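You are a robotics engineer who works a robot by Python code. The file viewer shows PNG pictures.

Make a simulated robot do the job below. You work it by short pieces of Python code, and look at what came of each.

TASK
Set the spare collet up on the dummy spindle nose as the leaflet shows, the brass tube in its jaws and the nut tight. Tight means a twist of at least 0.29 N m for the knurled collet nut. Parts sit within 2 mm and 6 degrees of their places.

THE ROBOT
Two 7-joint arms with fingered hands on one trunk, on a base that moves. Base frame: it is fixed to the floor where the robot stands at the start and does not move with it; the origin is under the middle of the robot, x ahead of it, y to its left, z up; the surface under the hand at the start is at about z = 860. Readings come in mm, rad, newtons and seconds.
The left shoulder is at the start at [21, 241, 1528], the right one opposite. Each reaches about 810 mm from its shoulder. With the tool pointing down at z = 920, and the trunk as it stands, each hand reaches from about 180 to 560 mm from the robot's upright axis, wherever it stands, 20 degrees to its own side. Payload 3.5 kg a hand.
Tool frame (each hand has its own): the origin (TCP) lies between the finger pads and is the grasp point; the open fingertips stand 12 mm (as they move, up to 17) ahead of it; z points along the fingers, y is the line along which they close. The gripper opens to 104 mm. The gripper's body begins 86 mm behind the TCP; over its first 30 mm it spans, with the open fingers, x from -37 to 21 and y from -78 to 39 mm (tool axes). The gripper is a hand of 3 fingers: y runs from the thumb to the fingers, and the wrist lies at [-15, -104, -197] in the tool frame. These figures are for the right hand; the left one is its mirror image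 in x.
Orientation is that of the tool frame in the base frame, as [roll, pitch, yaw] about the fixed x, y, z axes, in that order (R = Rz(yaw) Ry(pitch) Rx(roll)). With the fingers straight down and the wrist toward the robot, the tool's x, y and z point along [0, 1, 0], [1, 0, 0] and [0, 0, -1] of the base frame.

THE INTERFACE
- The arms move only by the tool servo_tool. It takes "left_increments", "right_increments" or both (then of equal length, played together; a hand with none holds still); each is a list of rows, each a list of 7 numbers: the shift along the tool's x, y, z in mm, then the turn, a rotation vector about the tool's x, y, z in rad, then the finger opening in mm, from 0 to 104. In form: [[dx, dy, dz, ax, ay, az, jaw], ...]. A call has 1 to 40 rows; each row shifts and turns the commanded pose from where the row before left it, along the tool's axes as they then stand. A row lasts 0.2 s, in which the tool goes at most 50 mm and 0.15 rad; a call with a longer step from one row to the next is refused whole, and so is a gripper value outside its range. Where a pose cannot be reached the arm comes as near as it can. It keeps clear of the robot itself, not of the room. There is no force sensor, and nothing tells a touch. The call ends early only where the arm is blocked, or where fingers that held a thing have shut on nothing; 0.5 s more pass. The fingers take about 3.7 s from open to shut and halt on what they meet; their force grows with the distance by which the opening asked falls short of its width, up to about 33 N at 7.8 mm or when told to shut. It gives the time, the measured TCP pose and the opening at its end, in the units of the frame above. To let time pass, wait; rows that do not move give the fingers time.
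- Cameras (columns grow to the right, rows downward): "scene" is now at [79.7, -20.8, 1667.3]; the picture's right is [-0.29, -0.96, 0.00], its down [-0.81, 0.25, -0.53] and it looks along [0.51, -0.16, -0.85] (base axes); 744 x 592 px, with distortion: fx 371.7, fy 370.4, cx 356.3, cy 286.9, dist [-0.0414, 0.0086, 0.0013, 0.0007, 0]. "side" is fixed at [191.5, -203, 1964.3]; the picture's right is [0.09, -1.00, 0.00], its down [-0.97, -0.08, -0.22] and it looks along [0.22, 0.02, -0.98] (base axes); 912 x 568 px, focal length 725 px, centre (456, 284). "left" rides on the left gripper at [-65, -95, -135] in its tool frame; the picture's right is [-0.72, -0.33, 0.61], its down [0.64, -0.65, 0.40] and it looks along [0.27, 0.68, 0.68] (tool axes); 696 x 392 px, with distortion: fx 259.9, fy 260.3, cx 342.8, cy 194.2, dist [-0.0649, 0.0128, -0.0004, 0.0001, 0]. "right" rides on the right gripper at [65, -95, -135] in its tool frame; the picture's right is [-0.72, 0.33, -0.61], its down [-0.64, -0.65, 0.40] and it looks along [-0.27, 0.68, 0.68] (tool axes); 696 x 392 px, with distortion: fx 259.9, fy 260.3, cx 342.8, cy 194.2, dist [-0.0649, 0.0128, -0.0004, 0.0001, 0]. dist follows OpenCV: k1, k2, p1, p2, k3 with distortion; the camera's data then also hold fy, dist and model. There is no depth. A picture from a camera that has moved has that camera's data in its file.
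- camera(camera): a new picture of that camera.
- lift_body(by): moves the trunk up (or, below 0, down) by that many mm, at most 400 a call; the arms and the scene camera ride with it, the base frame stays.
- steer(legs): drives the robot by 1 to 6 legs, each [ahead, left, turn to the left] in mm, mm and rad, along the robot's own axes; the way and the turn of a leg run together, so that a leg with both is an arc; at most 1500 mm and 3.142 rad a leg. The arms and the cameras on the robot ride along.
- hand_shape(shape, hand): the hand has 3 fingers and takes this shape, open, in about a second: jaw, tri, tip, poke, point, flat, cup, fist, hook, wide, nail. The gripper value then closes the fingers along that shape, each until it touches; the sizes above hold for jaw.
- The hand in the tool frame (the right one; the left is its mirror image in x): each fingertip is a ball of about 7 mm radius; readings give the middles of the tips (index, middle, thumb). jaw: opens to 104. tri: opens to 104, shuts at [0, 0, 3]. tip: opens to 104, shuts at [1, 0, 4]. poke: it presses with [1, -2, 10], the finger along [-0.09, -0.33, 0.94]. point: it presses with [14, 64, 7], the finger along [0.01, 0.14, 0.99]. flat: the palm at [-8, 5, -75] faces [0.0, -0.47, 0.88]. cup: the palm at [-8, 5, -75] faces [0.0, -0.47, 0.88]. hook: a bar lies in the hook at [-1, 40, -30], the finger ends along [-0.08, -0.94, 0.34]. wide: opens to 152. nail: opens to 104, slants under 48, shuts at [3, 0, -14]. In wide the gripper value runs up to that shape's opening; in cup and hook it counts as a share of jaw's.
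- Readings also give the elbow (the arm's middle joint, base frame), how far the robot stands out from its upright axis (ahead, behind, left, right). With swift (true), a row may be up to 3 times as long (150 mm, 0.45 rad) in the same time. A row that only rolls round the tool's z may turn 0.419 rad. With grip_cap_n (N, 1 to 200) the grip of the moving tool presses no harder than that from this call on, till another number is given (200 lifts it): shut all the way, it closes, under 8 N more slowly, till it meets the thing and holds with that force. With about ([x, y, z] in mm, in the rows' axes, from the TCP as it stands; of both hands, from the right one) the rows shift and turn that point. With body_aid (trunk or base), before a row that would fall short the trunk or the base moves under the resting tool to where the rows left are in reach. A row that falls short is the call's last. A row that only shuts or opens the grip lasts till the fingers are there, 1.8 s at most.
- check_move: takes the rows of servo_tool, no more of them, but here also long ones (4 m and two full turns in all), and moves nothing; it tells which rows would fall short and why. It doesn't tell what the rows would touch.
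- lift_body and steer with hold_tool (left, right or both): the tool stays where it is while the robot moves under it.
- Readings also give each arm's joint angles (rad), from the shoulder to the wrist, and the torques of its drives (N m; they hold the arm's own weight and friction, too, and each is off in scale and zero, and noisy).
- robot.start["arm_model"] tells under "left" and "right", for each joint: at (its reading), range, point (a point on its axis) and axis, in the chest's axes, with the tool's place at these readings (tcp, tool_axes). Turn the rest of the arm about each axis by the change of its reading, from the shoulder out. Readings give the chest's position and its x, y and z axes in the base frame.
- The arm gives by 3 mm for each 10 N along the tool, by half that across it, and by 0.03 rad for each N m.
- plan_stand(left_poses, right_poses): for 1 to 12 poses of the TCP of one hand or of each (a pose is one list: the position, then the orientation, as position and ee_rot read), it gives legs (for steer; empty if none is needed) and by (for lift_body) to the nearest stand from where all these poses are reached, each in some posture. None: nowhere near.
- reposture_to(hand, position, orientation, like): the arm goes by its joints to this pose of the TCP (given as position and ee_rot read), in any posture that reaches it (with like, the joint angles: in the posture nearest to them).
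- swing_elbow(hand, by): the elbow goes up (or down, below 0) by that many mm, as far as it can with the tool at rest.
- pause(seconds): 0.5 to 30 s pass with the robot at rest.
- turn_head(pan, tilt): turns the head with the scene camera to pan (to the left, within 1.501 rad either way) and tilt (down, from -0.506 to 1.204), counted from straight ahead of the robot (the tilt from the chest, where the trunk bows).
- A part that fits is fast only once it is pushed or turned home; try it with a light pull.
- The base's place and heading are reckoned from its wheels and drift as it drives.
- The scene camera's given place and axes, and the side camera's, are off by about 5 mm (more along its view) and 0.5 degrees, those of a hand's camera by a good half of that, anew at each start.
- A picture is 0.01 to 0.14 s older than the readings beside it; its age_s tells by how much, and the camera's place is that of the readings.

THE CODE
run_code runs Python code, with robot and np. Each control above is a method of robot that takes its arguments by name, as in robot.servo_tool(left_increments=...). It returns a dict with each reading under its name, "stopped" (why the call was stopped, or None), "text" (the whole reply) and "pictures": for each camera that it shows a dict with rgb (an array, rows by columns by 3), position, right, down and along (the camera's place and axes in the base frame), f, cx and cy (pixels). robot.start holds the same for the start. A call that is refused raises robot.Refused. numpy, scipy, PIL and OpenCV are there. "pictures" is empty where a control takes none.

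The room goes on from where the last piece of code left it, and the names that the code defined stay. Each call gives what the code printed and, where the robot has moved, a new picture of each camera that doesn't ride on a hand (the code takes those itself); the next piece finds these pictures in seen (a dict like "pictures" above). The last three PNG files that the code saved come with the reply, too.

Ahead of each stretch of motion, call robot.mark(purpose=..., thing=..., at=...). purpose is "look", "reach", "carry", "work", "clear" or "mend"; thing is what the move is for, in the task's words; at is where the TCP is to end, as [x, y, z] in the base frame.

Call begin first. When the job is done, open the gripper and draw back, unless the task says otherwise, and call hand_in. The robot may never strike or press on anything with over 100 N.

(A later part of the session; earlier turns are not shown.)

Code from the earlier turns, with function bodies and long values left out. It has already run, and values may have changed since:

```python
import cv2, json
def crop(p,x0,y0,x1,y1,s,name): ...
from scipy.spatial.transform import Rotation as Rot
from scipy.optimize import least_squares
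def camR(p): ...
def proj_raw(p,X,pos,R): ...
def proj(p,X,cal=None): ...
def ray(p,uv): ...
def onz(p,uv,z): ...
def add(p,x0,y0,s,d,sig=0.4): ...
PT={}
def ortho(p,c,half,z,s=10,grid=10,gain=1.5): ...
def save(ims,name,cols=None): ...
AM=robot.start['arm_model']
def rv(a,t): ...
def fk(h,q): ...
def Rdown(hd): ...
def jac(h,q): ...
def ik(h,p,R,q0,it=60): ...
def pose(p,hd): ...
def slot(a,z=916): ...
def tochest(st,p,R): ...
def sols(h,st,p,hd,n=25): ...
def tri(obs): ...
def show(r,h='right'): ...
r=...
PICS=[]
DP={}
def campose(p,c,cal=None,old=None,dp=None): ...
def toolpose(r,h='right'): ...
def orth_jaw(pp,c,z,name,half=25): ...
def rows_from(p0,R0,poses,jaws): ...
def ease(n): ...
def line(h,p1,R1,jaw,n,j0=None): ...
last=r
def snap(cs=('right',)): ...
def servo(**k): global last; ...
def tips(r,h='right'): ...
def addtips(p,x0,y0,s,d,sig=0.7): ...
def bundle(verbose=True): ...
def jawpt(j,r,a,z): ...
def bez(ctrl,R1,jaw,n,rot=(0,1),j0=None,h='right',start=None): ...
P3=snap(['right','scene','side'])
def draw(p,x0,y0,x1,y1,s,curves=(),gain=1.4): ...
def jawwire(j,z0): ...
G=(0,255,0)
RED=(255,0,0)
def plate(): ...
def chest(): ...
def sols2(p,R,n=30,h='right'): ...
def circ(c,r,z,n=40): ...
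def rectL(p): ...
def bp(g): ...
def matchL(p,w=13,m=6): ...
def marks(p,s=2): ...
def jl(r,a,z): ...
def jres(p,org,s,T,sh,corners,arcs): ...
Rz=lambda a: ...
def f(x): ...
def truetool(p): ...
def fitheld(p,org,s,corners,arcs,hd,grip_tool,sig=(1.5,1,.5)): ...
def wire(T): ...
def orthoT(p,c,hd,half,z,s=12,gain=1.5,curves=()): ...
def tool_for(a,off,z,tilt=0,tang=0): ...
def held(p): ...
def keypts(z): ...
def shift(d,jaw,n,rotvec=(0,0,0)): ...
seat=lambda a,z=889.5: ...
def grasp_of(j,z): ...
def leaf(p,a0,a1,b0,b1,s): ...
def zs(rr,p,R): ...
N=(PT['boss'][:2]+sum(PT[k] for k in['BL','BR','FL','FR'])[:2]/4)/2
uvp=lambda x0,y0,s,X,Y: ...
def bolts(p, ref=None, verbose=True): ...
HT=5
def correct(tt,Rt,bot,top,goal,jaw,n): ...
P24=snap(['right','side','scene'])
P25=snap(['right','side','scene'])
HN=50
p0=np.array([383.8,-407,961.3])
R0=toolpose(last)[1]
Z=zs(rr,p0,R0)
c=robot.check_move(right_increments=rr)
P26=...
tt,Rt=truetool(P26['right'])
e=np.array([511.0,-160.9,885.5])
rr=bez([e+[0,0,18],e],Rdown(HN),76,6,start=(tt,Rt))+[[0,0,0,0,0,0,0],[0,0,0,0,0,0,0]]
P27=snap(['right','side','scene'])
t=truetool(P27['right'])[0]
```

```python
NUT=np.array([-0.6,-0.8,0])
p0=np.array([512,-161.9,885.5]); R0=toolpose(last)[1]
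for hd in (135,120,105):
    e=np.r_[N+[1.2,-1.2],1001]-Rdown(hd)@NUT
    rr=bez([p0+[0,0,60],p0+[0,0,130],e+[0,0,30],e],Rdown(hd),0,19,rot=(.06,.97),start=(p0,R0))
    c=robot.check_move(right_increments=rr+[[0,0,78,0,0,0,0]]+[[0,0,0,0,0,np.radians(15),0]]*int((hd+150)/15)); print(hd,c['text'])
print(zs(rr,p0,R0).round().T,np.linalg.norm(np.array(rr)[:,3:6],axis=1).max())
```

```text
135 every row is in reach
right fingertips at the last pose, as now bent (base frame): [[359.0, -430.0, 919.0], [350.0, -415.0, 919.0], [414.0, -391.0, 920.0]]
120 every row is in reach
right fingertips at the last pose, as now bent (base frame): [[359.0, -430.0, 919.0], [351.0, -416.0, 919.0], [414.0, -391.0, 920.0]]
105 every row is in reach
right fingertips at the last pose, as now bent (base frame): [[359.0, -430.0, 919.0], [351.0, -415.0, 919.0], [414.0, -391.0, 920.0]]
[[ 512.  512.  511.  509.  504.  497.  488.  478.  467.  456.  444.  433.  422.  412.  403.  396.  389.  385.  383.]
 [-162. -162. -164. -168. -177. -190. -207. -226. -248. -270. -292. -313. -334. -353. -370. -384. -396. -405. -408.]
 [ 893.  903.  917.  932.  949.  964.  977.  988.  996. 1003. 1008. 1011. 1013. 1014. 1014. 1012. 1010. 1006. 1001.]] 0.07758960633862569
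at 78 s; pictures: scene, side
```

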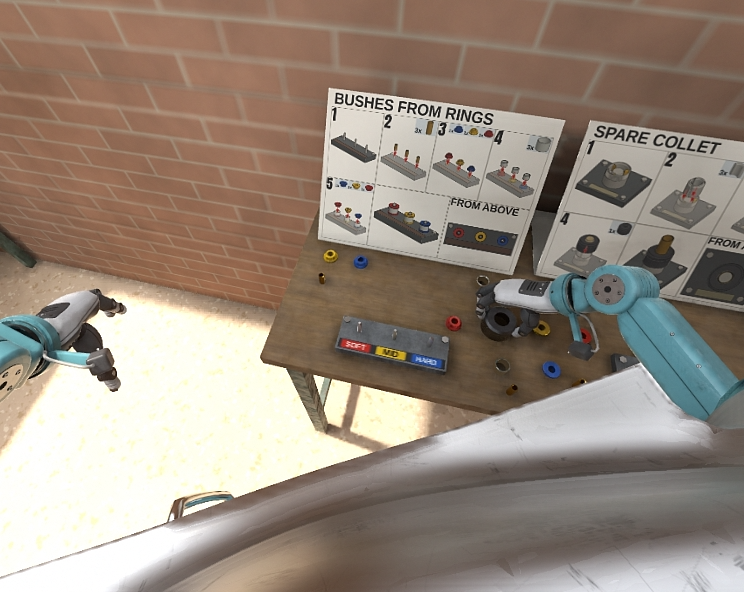

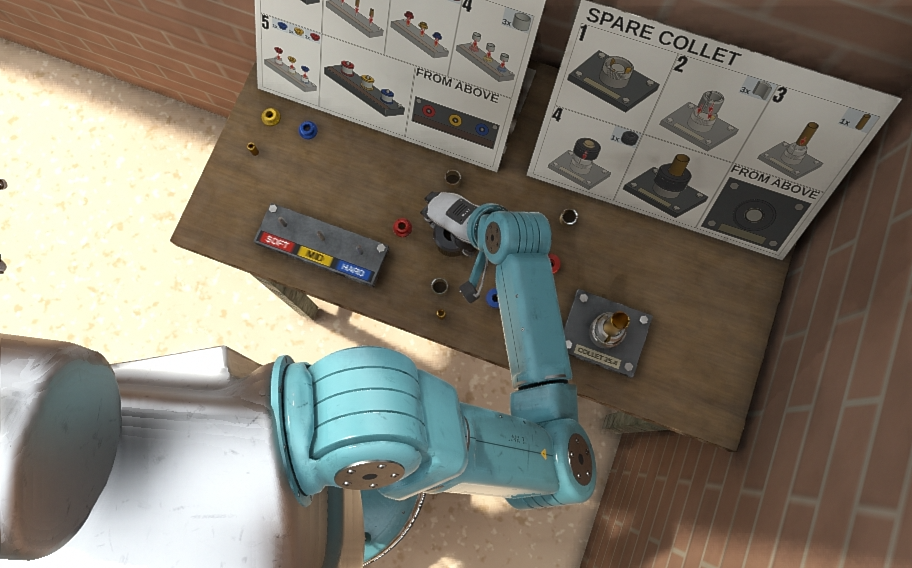

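```python
H0=110
e=np.r_[N+[1.2,-1.2],1001]-Rdown(H0)@NUT
rr=bez([p0+[0,0,60],p0+[0,0,130],e+[0,0,30],e],Rdown(H0),0,19,rot=(.06,.97),start=(p0,R0))
robot.mark(purpose='carry',thing='knurled collet nut',at=[383,-407,925])
servo(right_increments=rr); print(e)
P28=snap(['right','side','scene']); bolts(P28['right']); t=truetool(P28['right'])[0]; print(t)
save([orthoT(p,N,H0,36,z,s=8,gain=1.8,curves=[(circ(N,29,z,60),RED),(circ(N,13.7,z),RED)]) for z in (t[2]+10.9,t[2]-23) for p in P28.values()],'b.png',3)
cy=[(circ(N,12.7,z,60),G) for z in (925,940,955,971)]
save([draw(P28['right'],225,185,385,345,5,cy,gain=1.7),draw(P28['scene'],644,320,744,420,8,cy)],'a.png')
```

```text
t 82.4 stopped None
right [383.9, -408.8, 1000.4] hd 110.5 z [-0.001, 0.003, -1.0] gap 49.0 tips [[6.3, 32.1, 4.2], [-11.1, 31.4, 4.6], [0.0, -35.0, 3.5]]
 q [-0.829, 0.972, 0.84, 1.461, 1.735, -1.806, -2.176] tau [-0.56, 9.38, 6.09, 2.09, 0.48, -0.59, 0.0] elbow [177.5, -401.5, 1248.5]
[ 382.98 -408.4  1001.  ]
FL 92 [-2.47 -1.27]
FR 119 [-0.16 -0.14]
BL 72 [0.37 4.3 ]
BR 113 [-0.11 -0.25]
[ 385.28 -408.02  999.74]
at 82 s; pictures: scene, side, b.png, a.png
```

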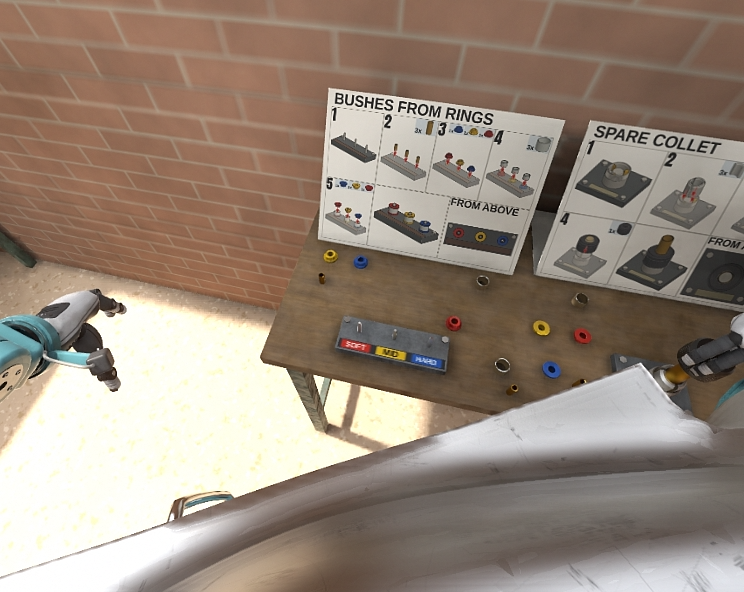

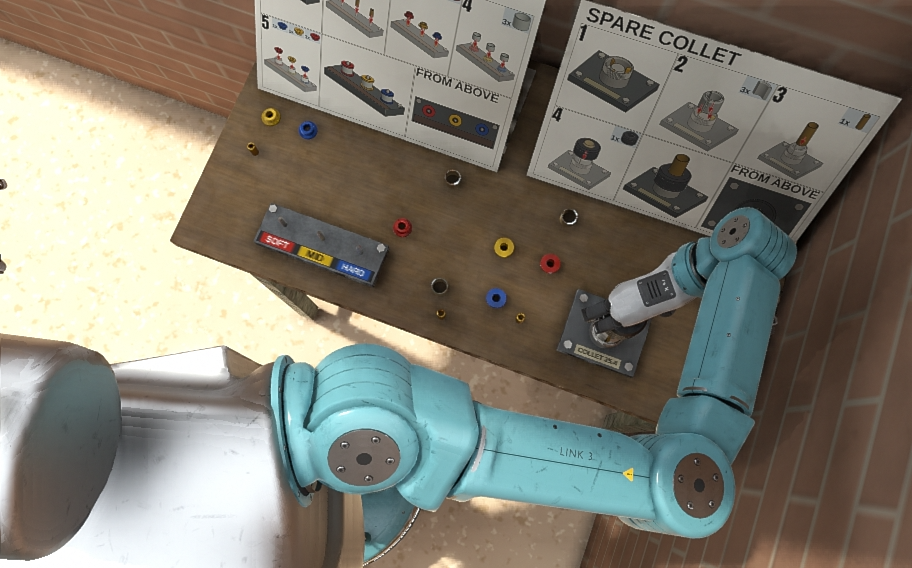

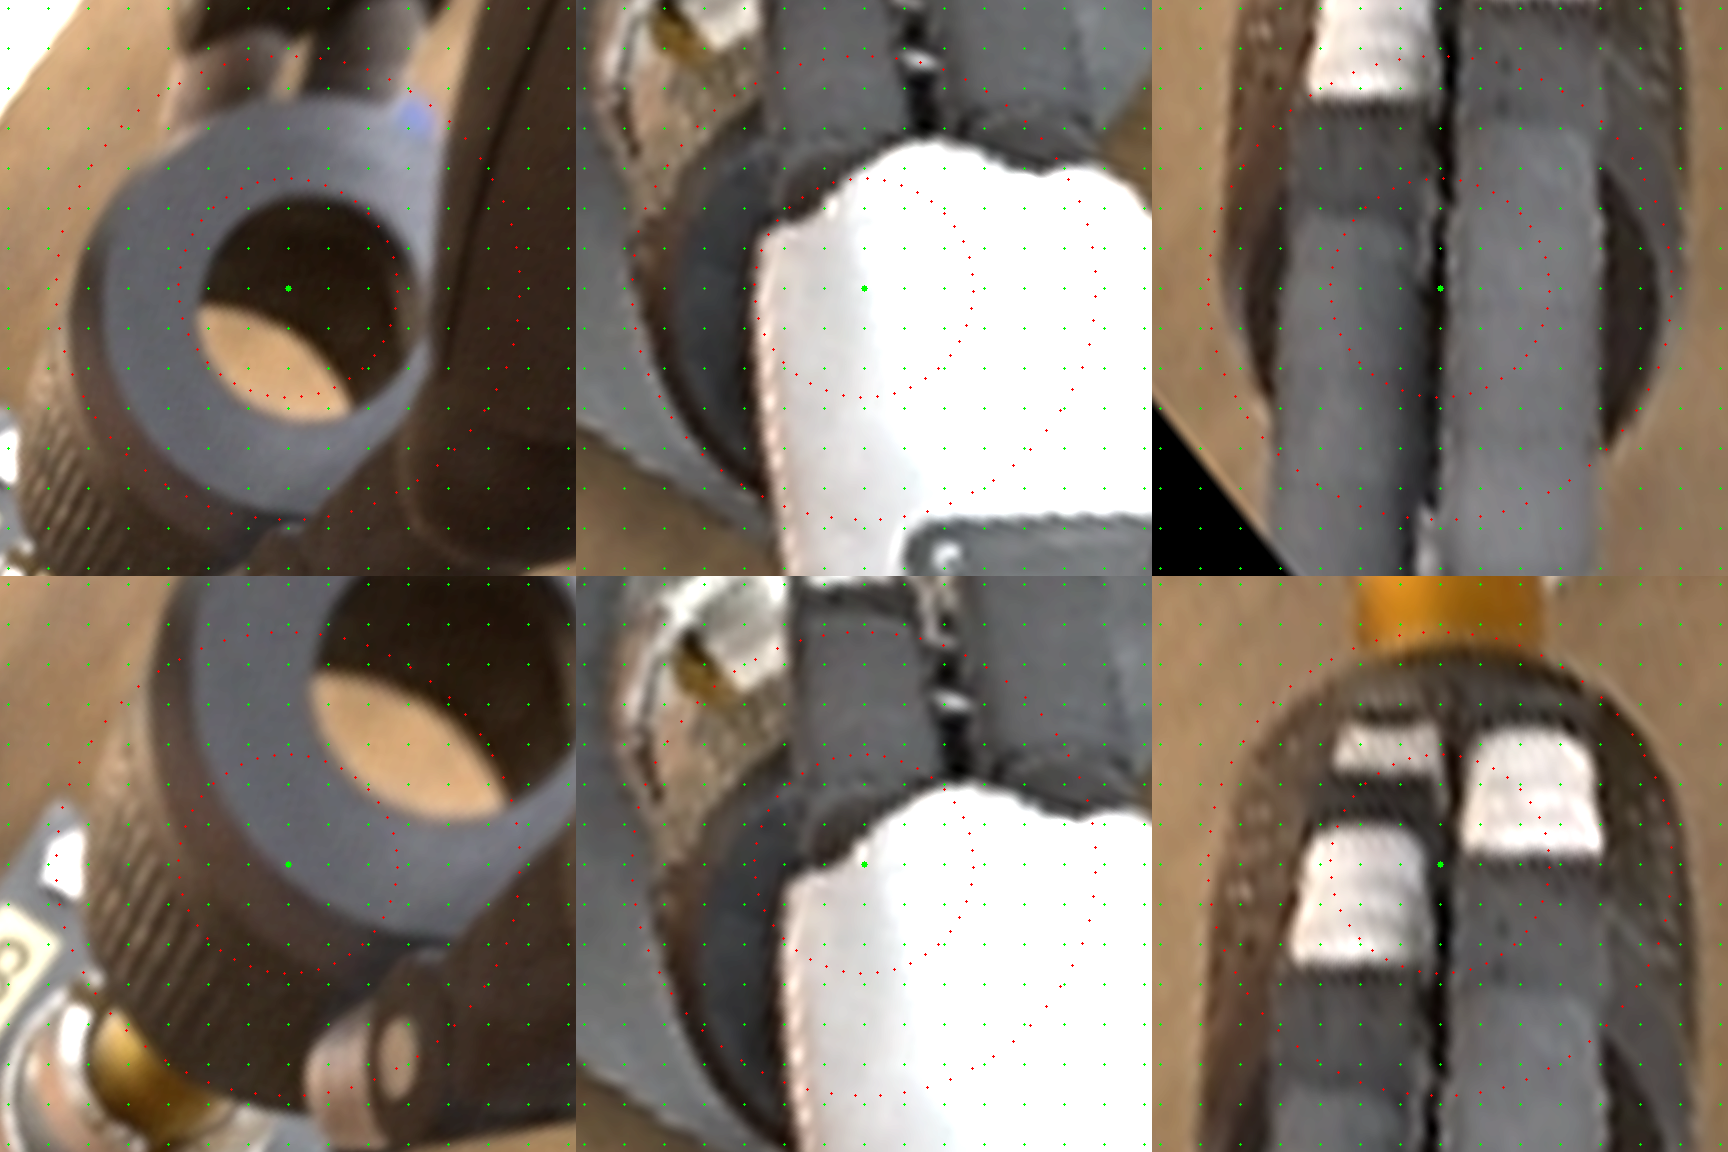

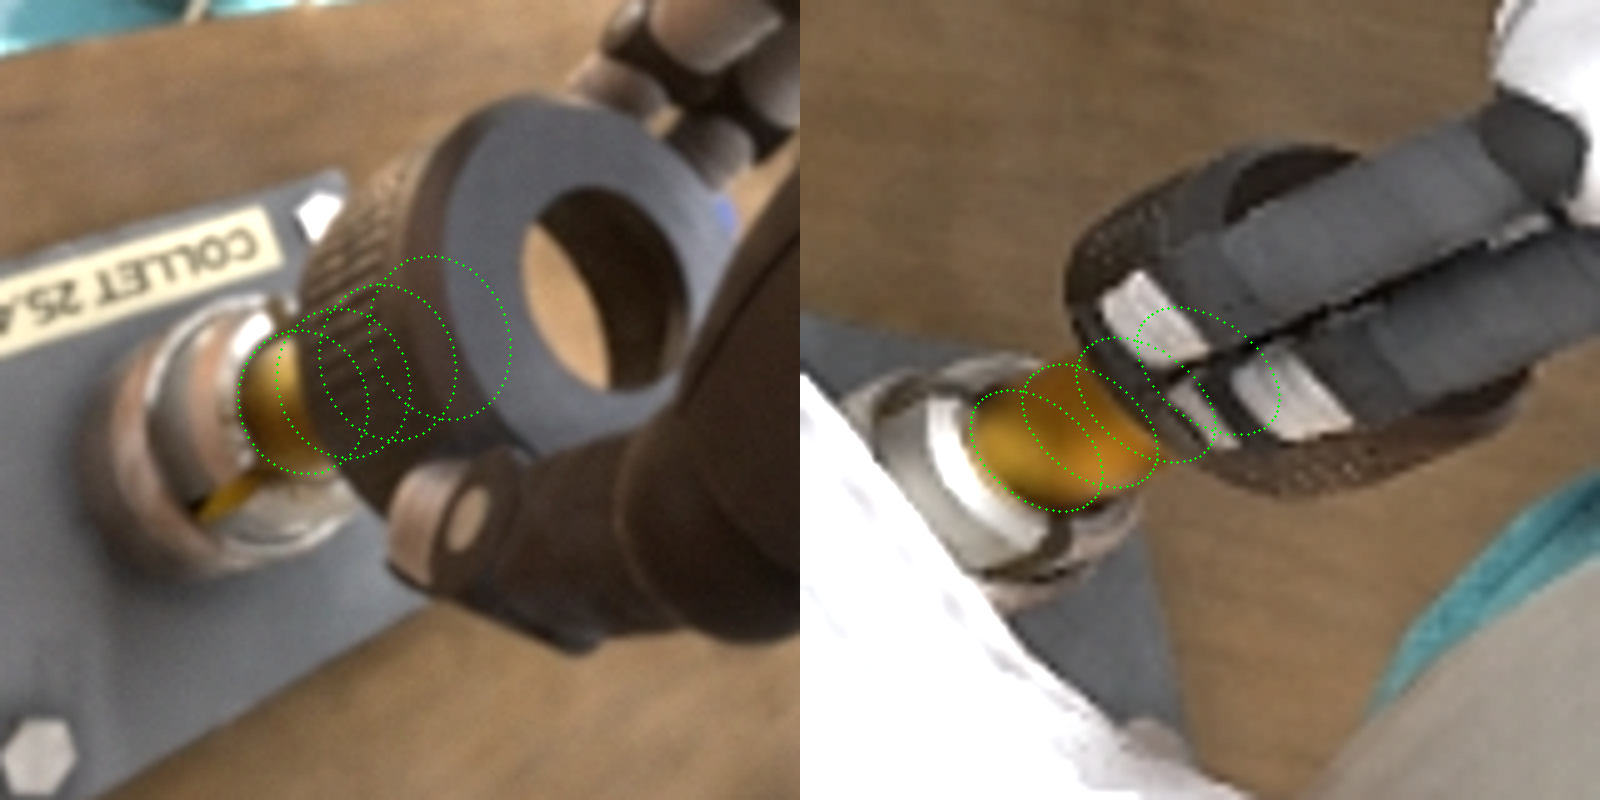

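```python
def bolts(p,verbose=True,skip=()):
    out=[]; DP.pop(p['id'],None)
    for k in('FL','FR','BL','BR'):
        c=PT[k]; uv=proj(p,c)[0]
        if k in skip or not(12<uv[0]<p['rgb'].shape[1]-12 and 12<uv[1]<p['rgb'].shape[0]-12): continue
        s=6; half=10; n=2*half*s; jj,ii=np.meshgrid(np.arange(n),np.arange(n)); X=np.c_[(c[0]+half-(ii+.5)/s).ravel(),(c[1]+half-(jj+.5)/s).ravel(),np.full(n*n,c[2])]
        m=proj(p,X).astype(np.float32); g=cv2.remap(p['rgb'][...,0].astype(np.float32),m[:,0].reshape(n,n),m[:,1].reshape(n,n),cv2.INTER_CUBIC)
        rr_=np.hypot(ii-n/2+.5,jj-n/2+.5)/s; hi=np.median(g[rr_<3]); lo=np.median(g[(rr_>8)&(rr_<9.5)])
        nl,lab=cv2.connectedComponents((g>(hi+lo)/2).astype(np.uint8)); mk=lab==lab[n//2,n//2]; area=mk.sum()/s/s
        cc=X[mk.ravel()].mean(0); ev_=np.linalg.eigvalsh(np.cov(X[mk.ravel(),:2].T))
        ok=hi-lo>20 and 100<area<125 and ev_[1]/ev_[0]<1.25
        if verbose: print(k,round(area),(cc-c)[:2],ok,end='; ')
        if ok: out.append((c,proj(p,cc)[0]))
    if not out: return
    f=lambda x:np.r_[np.concatenate([(proj_raw(p,c,*campose(p,p['name'],dp=x))[0]-uv)/.35 for c,uv in out]),x/[.6,.6,.6,.0015,.0015,.0015]]
    DP[p['id']]=least_squares(f,np.zeros(6),x_scale='jac').x
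bolts(P28['right']); tt,Rt=truetool(P28['right']); print(tt)
tt=(tt*2+toolpose(last)[0])/3
e=np.r_[N+[1.6,-1.3],966]-Rdown(H0)@NUT; print(e)
servo(right_increments=bez([e+[0,0,15],e],Rdown(H0),0,7,start=(tt,Rt)))
P29=snap(['right','side','scene']); bolts(P29['right']); t=truetool(P29['right'])[0]; print(t)
save([orthoT(P29['right'],N,H0,36,z,s=8,gain=1.8,curves=[(circ(N,29,z,60),RED),(circ(N,r_,z),RED)]) for z,r_ in ((t[2]+10.9,13.7),(971.2,12.7),(t[2]-23,13.7))],'b.png',3)
```

```text
FL 92 [-2.47 -1.27] False; FR 119 [-0.16 -0.14] True; BL 72 [0.37 4.3 ] False; BR 113 [-0.11 -0.25] True; [ 384.77 -408.01  999.44]
[ 383.38 -408.5   966.  ]
t 84.2 stopped None
right [382.5, -410.1, 966.4] hd 109.9 z [-0.003, 0.004, -1.0] gap 49.0 tips [[6.3, 32.1, 4.2], [-11.1, 31.4, 4.6], [0.0, -35.0, 3.5]]
 q [-0.764, 0.965, 0.721, 1.388, 1.703, -1.742, -2.231] tau [-0.7, 9.54, 5.8, 1.89, 0.5, -0.64, -0.03] elbow [184.4, -398.8, 1237.7]
FL 176 [-3.36 -0.04] False; FR 118 [-1.18 -0.79] True; BL 190 [-4.39  2.25] False; BR 112 [-1.03 -0.97] True; [ 383.66 -408.59  966.55]
at 84 s; pictures: scene, side, b.png
```

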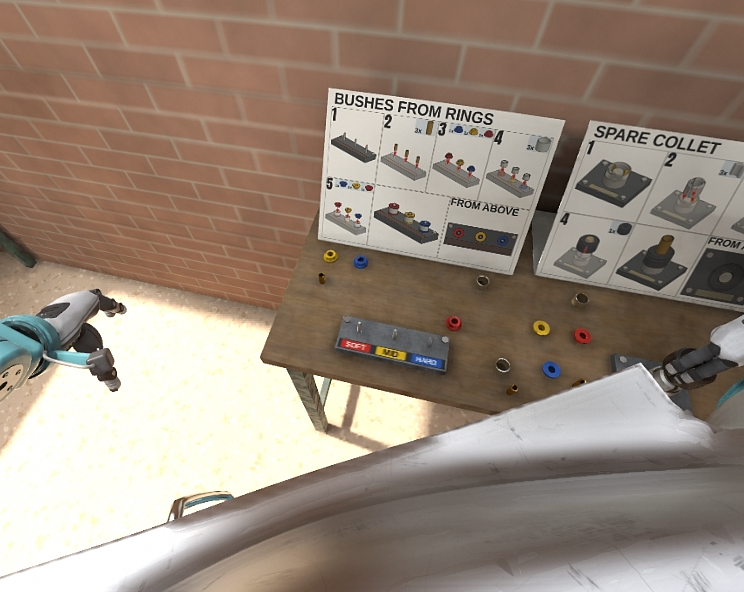

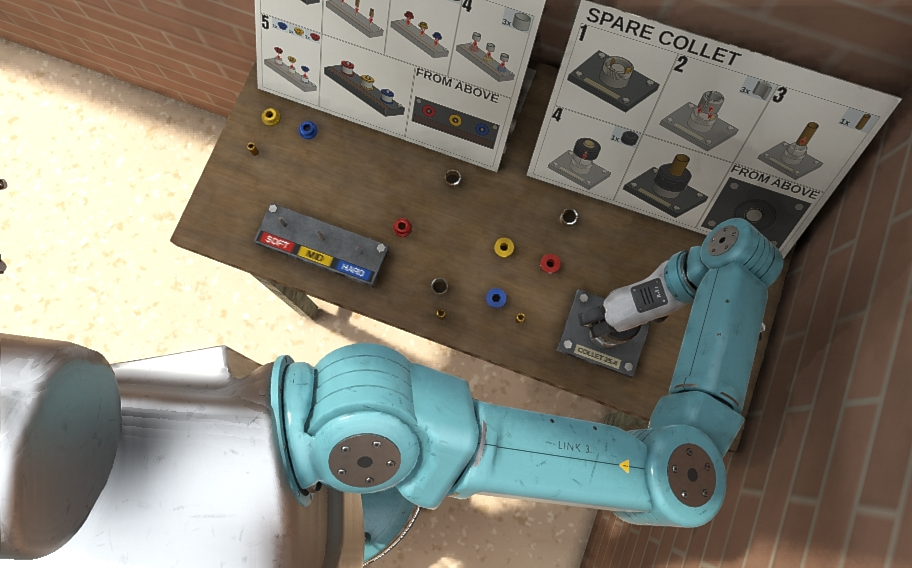

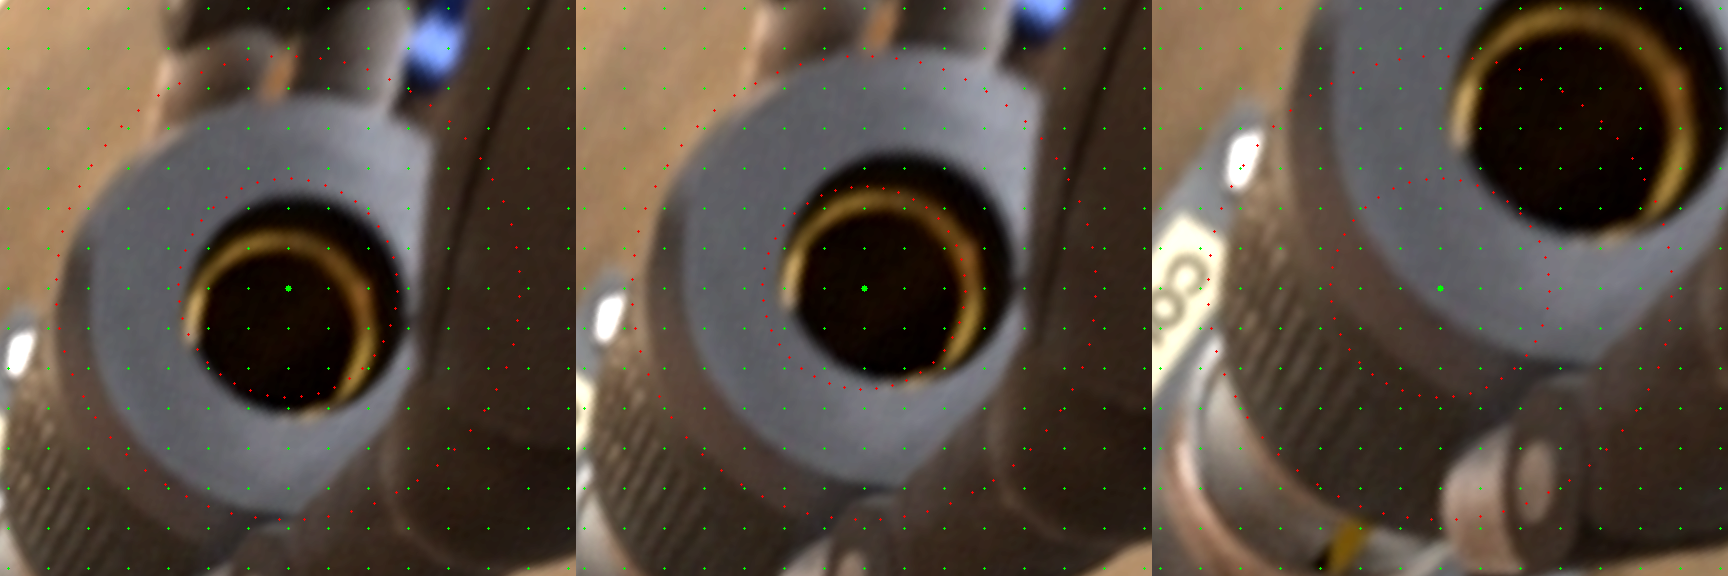

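```python
tt,Rt=truetool(P29['right'])
NUT=np.array([-0.3,-1.0,0])
e=np.r_[N,933]-Rdown(H0)@NUT; print(e)
servo(right_increments=bez([tt+[-.1,.3,-14],e+[0,0,10],e],Rdown(H0),0,9,start=(tt,Rt)))
P30=snap(['right','side','scene']); bolts(P30['right']); t=truetool(P30['right'])[0]; print(t)
save([orthoT(p,N,H0,36,z,s=8,gain=1.8,curves=[(circ(N,29,z,60),RED),(circ(N,13.7,z),RED)]) for z in (t[2]+10.9,t[2]-23) for p in P30.values()],'b.png',3)
cy=[(circ(N,12.7,z,60),G) for z in (972,)]
save([draw(P30['right'],235,165,415,345,5,cy,gain=1.9),draw(P30['scene'],644,320,744,420,8,cy)],'a.png')
```

```text
[ 381.99 -406.91  933.  ]
t 86.5 stopped None
right [381.6, -407.1, 933.1] hd 109.8 z [0.004, -0.006, -1.0] gap 49.0 tips [[6.3, 32.1, 4.2], [-11.1, 31.4, 4.6], [0.0, -35.0, 3.5]]
 q [-0.696, 0.946, 0.613, 1.326, 1.663, -1.677, -2.281] tau [-0.31, 11.01, 5.5, 1.57, 0.52, -0.74, -0.06] elbow [187.3, -394.3, 1225.7]
FL 209 [-3.97  1.94] False; FR 116 [-0.57 -0.59] True; BL 205 [4.76 0.56] False; BR 113 [-0.73 -0.72] True; [ 381.84 -406.21  932.98]
at 86 s; pictures: scene, side, b.png, a.png
```

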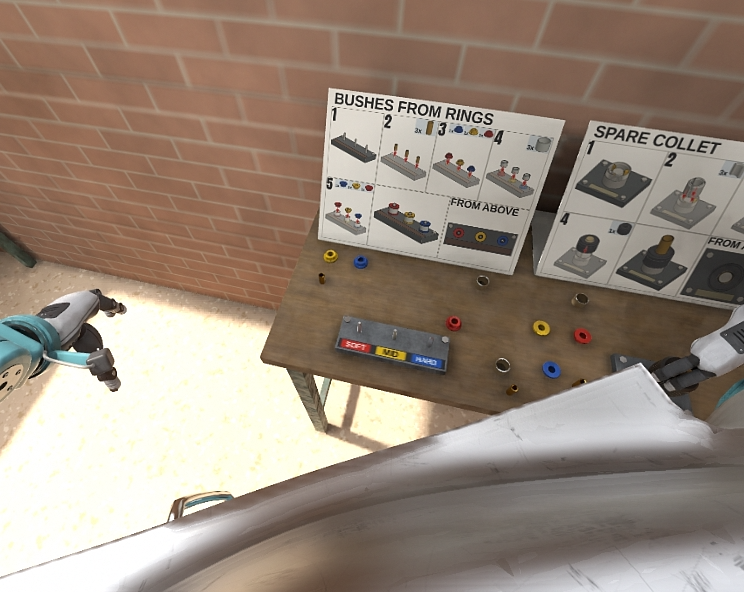

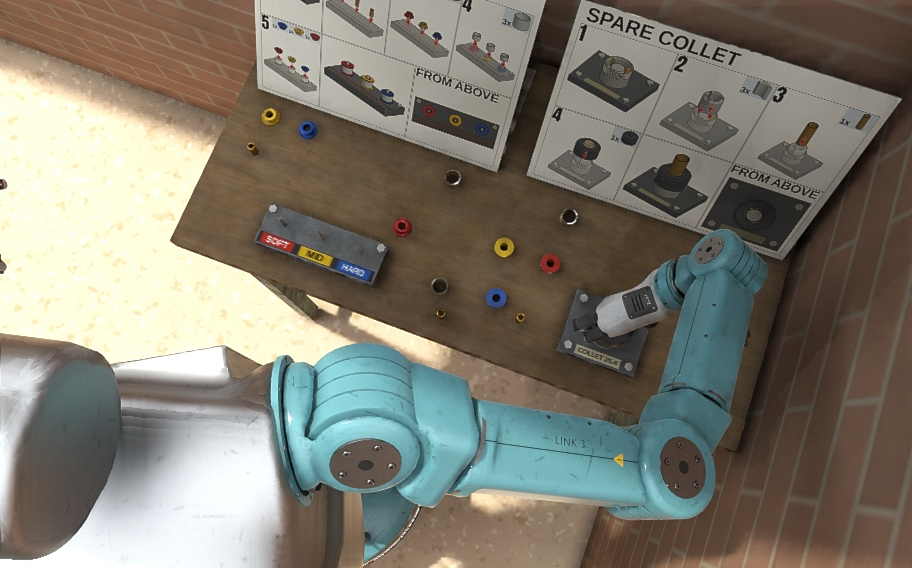

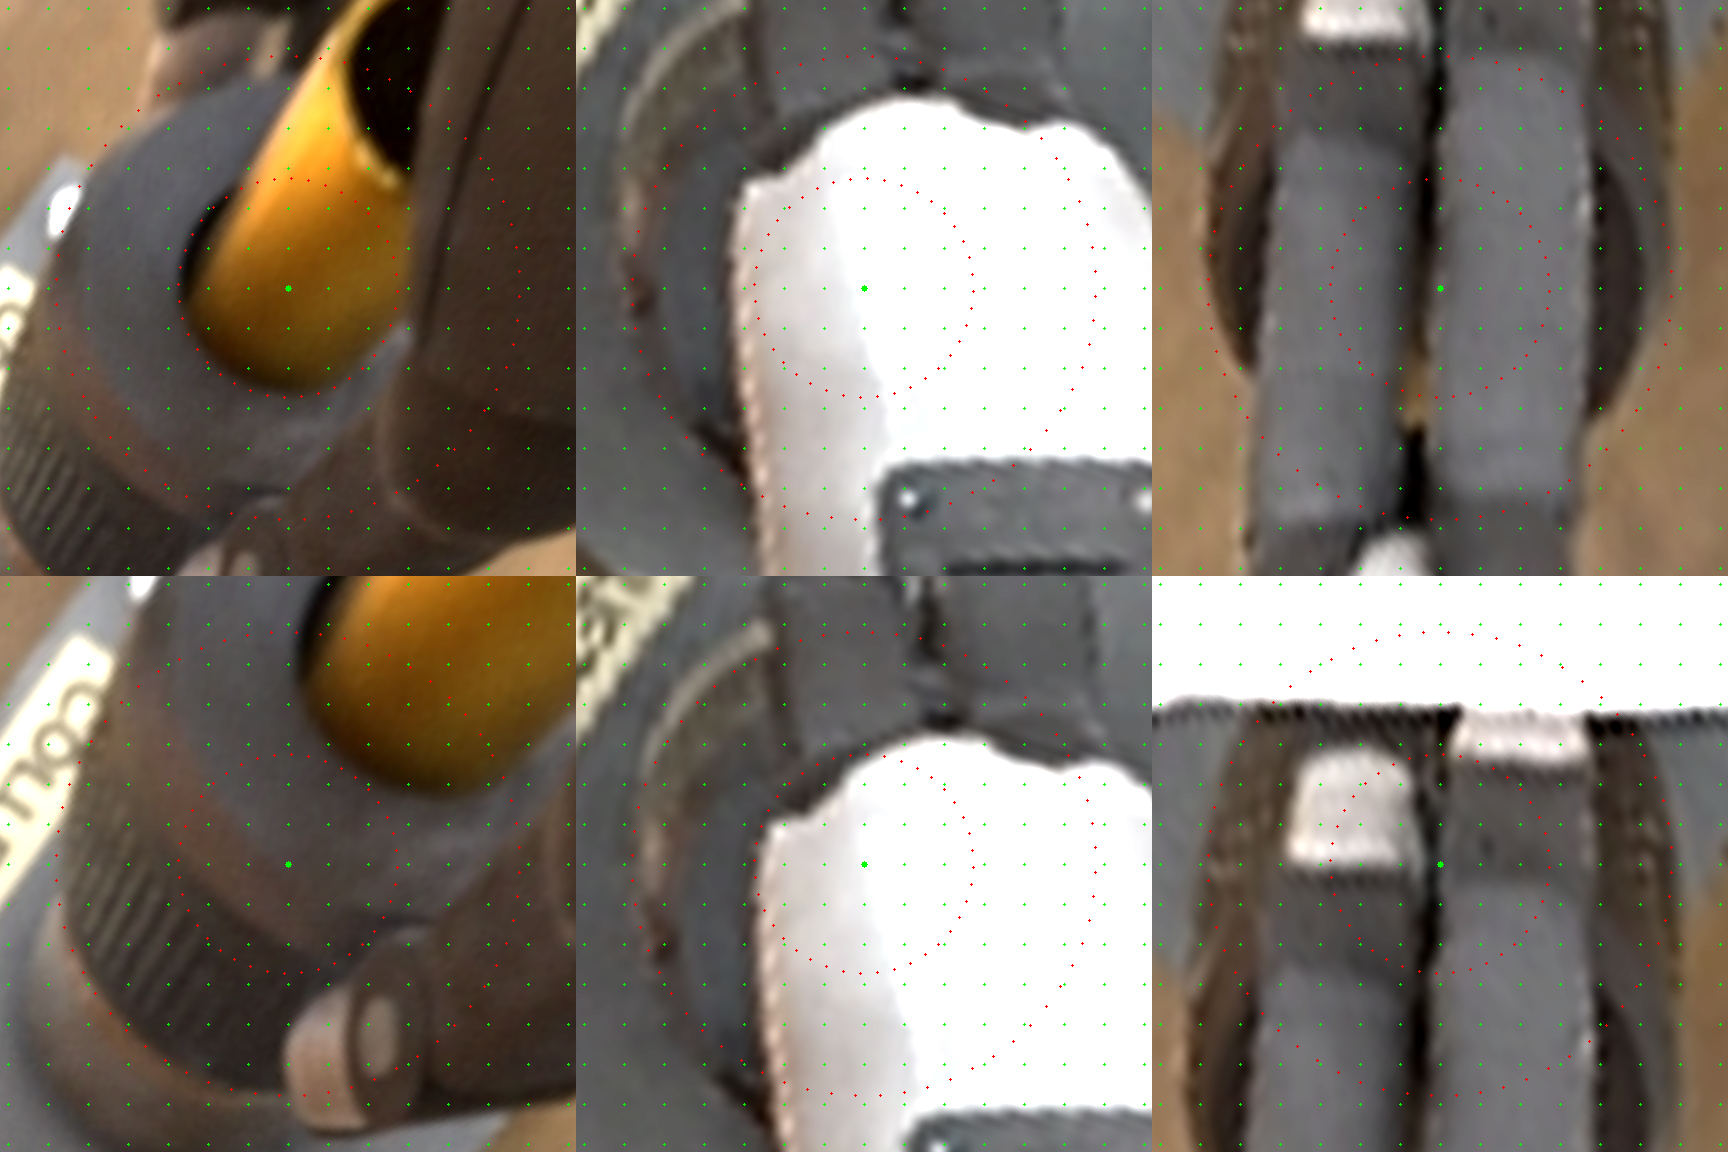

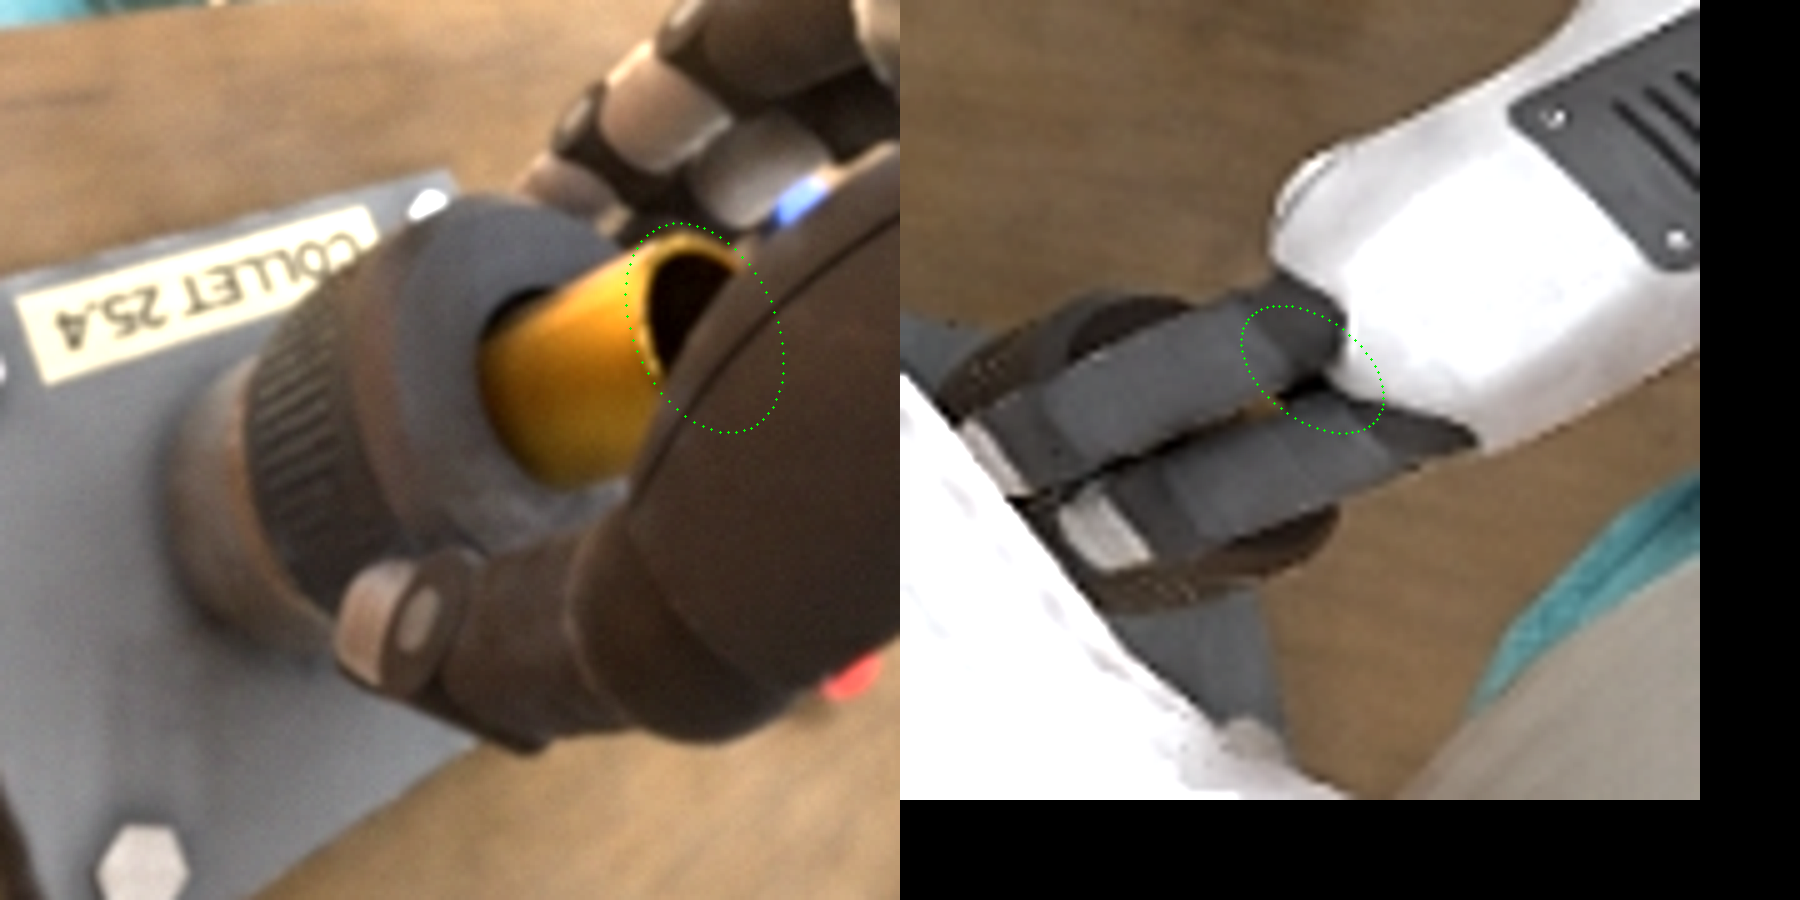

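```python
def wrench(r,ref,full=False):
    q=np.array(r['right_joint angles']); p,R,pts,J=jac('right',q); c,Rc=chest()
    J=np.r_[Rc@J[:3]/1000,Rc@J[3:]]; sg=np.array([.5,.6,.35,.35,.11,.09,.035])
    d=np.array(r['right_joint torques'])-np.array(ref)
    pr=np.array([15,15,15,.3,.3,1.]); A=np.r_[J.T/sg[:,None],np.diag(1/pr)]
    w=np.linalg.lstsq(A,np.r_[d/sg,np.zeros(6)],rcond=None)[0]
    print(' wrench applied',w,'+-',np.sqrt(np.diag(np.linalg.inv(A.T@A)))); return w
TAU0=np.array(last['right_joint torques'])*.6+np.array(P29['right']['read']['right_joint torques'])*.4
p,R=toolpose(last); d=Rz(H0)@[-.6,0,0]
servo(right_increments=bez([p+d+[0,0,-1],p+d+[0,0,-6.5]],R,0,4)); w=wrench(last,TAU0)
P31=snap(['right']); bolts(P31['right']); print(truetool(P31['right'])[0])
save([draw(p['right'],235,165,415,345,5,gain=1.9) for p in (P30,P31)],'a.png')
```

```text
t 87.5 stopped None
right [381.4, -408.2, 927.3] hd 109.8 z [0.003, -0.004, -1.0] gap 49.0 tips [[6.3, 32.1, 4.2], [-11.1, 31.4, 4.6], [0.0, -35.0, 3.5]]
 q [-0.674, 0.948, 0.588, 1.299, 1.658, -1.674, -2.299] tau [0.14, 10.82, 5.16, 1.55, 0.27, 0.13, -0.22] elbow [194.4, -392.6, 1222.4]
 wrench applied [ 2.84 -0.61 -4.61 -0.01  0.11  0.11] +- [1.12 1.05 1.14 0.23 0.25 0.11]
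FL 189 [-4.9   1.49] False; FR 117 [-0.83  0.4 ] True; BL 177 [ 4.68 -0.25] False; BR 113 [-0.32  0.09] True; [ 381.6  -407.55  928.52]
at 88 s; pictures: scene, side, a.png
```

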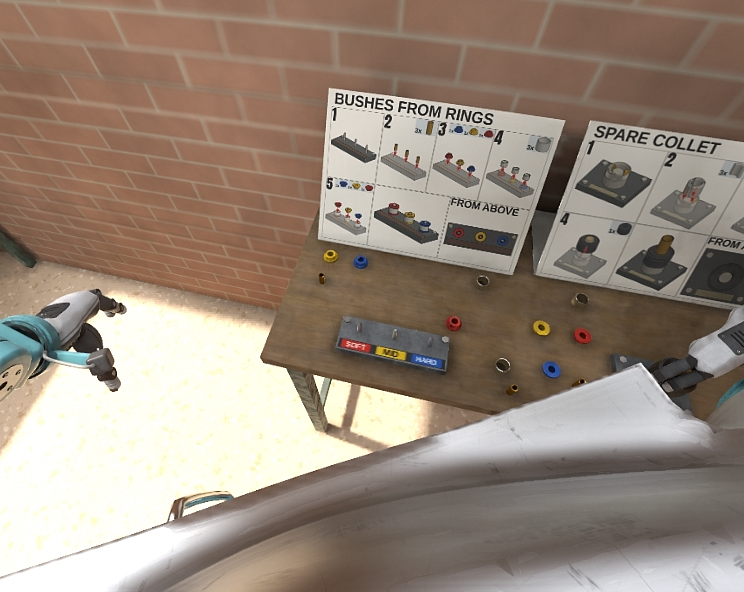

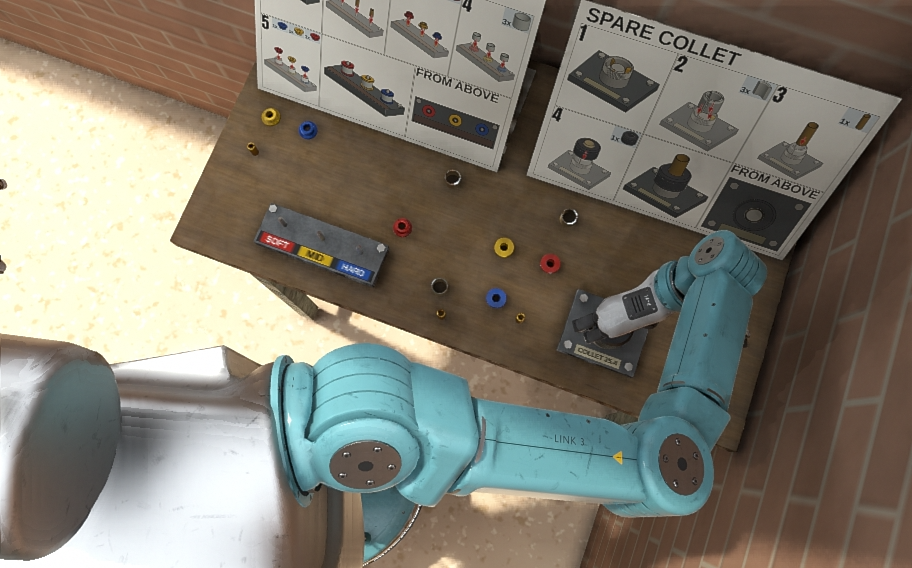

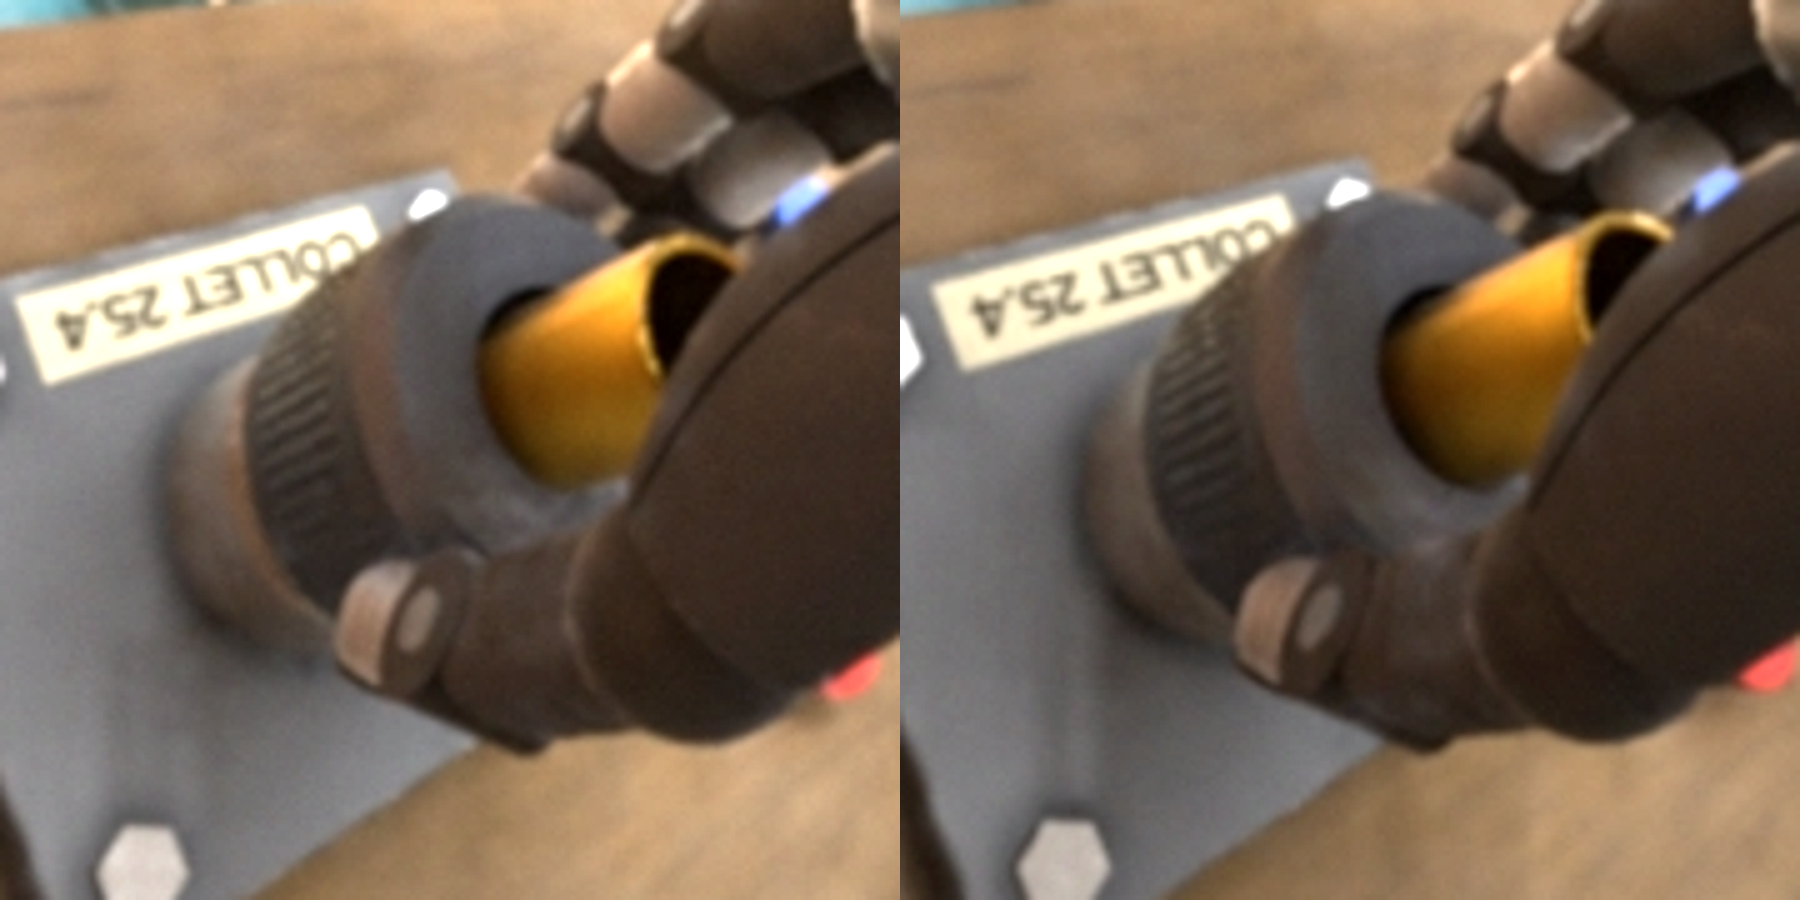

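```python
def linkframes(q):
    m=AM['right']; R=np.eye(3); t=np.zeros(3); out=[]
    for i in range(7):
        p=np.array(m['point'][i]); o=R@p+t; a=R@np.array(m['axis'][i]); Ri=rv(m['axis'][i],q[i]-m['at'][i]); t=t+R@(p-Ri@p); R=R@Ri; out.append((o/1000,a,R))
    return out
def regress(r):
    F=linkframes(r['right_joint angles']); g=np.array(r['chest axes'])@[0,0,9.81]; A=np.zeros((7,35))
    for l in range(7):
        for j in range(l+1):
            A[j,4*l]=F[j][1]@np.cross(F[l][0]-F[j][0],g)
            for k in range(3): A[j,4*l+1+k]=F[j][1]@np.cross(F[l][2][:,k],g)
    A[:,28:]=np.eye(7); return A
SG=np.array([.5,.5,.3,.3,.09,.07,.025])
reads={p['read']['time_s']:p['read'] for p in PICS}; reads[0]=robot.start; reads[-1]=r
free=[v for k,v in reads.items() if k<80 and not(69<k<70.5 or 20<k<21)]
A=np.vstack([regress(v)/SG[:,None] for v in free]); b=np.concatenate([np.array(v['right_joint torques'])/SG for v in free])
GP=np.linalg.lstsq(np.r_[A,np.eye(35)*1.0],np.r_[b,np.zeros(35)],rcond=None)[0]
print(len(free),((A@GP-b).reshape(-1,7)*SG).std(0).round(3).tolist())
def wrench(r,at=None):
    q=np.array(r['right_joint angles']); p,R,pts,J=jac('right',q); Rc=np.array(r['chest axes']).T
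    J=np.r_[Rc@J[:3]/1000,Rc@J[3:]]; d=np.array(r['right_joint torques'])-regress(r)@GP
    pr=np.array([15,15,15,.15,.15,2.]); A=np.r_[J.T/SG[:,None],np.diag(1/pr)]
    w=np.linalg.lstsq(A,np.r_[d/SG,np.zeros(6)],rcond=None)[0]
    print(' dtau',d,'applied F',w[:3],'M',w[3:],'sd Mz %.2f'%np.sqrt(np.linalg.inv(A.T@A)[5,5])); return w
for p in (P28,P29,P30,P31): wrench(p['right']['read'])
AX=np.array([-0.4,-0.75,0])
def screw(deg,dz,jaw=0,step=.146,d=(0,0,0),level=True):
    p,R=toolpose(last); c=p+R@AX; n=int(np.ceil(abs(np.radians(deg))/step)); poses=[]
    w=np.cross(R[:,2],[0,0,-1])*(0.5 if level else 0)
    for k in range(1,n+1):
        Q=Rz(-deg*k/n)@Rot.from_rotvec(w*min(1,k/3)).as_matrix(); poses.append((c+Q@(p-c)+np.array(d)*min(1,k/3)-[0,0,dz*k/n],Q@R))
    return rows_from(p,R,poses,[jaw]*n)
robot.mark(purpose='work',thing='knurled collet nut',at=[383,-407,926])
servo(right_increments=screw(108,0.5),grip_cap_n=14); wrench(last)
P32=snap(['right','scene','side']); bolts(P32['right']); t=truetool(P32['right'])[0]; print(t)
save([draw(p['right'],235,165,415,345,5,gain=1.9) for p in (P31,P32)],'a.png')
save([orthoT(p,N,0,36,z,s=8,gain=1.8,curves=[(circ(N,29,z,60),RED),(circ(N,13.7,z),RED)]) for z in (t[2]+10.9,t[2]-23) for p in P32.values()],'b.png',3)
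```

```text
27 [0.29, 0.31, 0.173, 0.256, 0.076, 0.057, 0.02]
 dtau [ 0.59  0.76  0.63  0.38  0.02 -0.15  0.05] applied F [ 0.32 -0.43  2.77] M [-0.08  0.05  0.02] sd Mz 0.07
 dtau [ 0.31  0.35  0.53  0.15  0.06 -0.17  0.02] applied F [-0.09 -0.38  2.21] M [-0.01 -0.    0.01] sd Mz 0.07
 dtau [ 0.6   1.35  0.45 -0.21  0.1  -0.25 -0.01] applied F [ 0.04 -0.82  3.07] M [0.05 0.03 0.05] sd Mz 0.07
 dtau [ 0.96  0.96  0.17 -0.22 -0.14  0.63 -0.17] applied F [ 2.46 -1.26 -1.83] M [0.03 0.03 0.09] sd Mz 0.07
t 90.5 stopped None
right [383.0, -406.9, 928.4] hd 1.8 z [-0.002, -0.002, -1.0] gap 49.7 tips [[6.3, 32.1, 4.2], [-11.3, 32.4, 3.6], [0.0, -35.0, 3.5]]
 q [-0.859, 0.316, 0.946, 1.873, 1.203, -0.904, -0.611] tau [-5.14, 5.72, 5.66, 3.78, 0.11, 0.74, -0.07] elbow [40.6, -289.7, 1175.3]
 dtau [-0.11  0.23  0.59  0.07 -0.19  0.26 -0.02] applied F [ 0.24 -1.13  0.59] M [-0.04  0.   -0.05] sd Mz 0.08
FL 113 [-0.99 -0.43] True; FR 112 [-1.19 -0.02] True; BL 110 [-1.13 -0.35] True; BR 181 [-2.2  -0.74] False; [ 383.5  -407.28  927.  ]
at 90 s; pictures: scene, side, a.png, b.png
```

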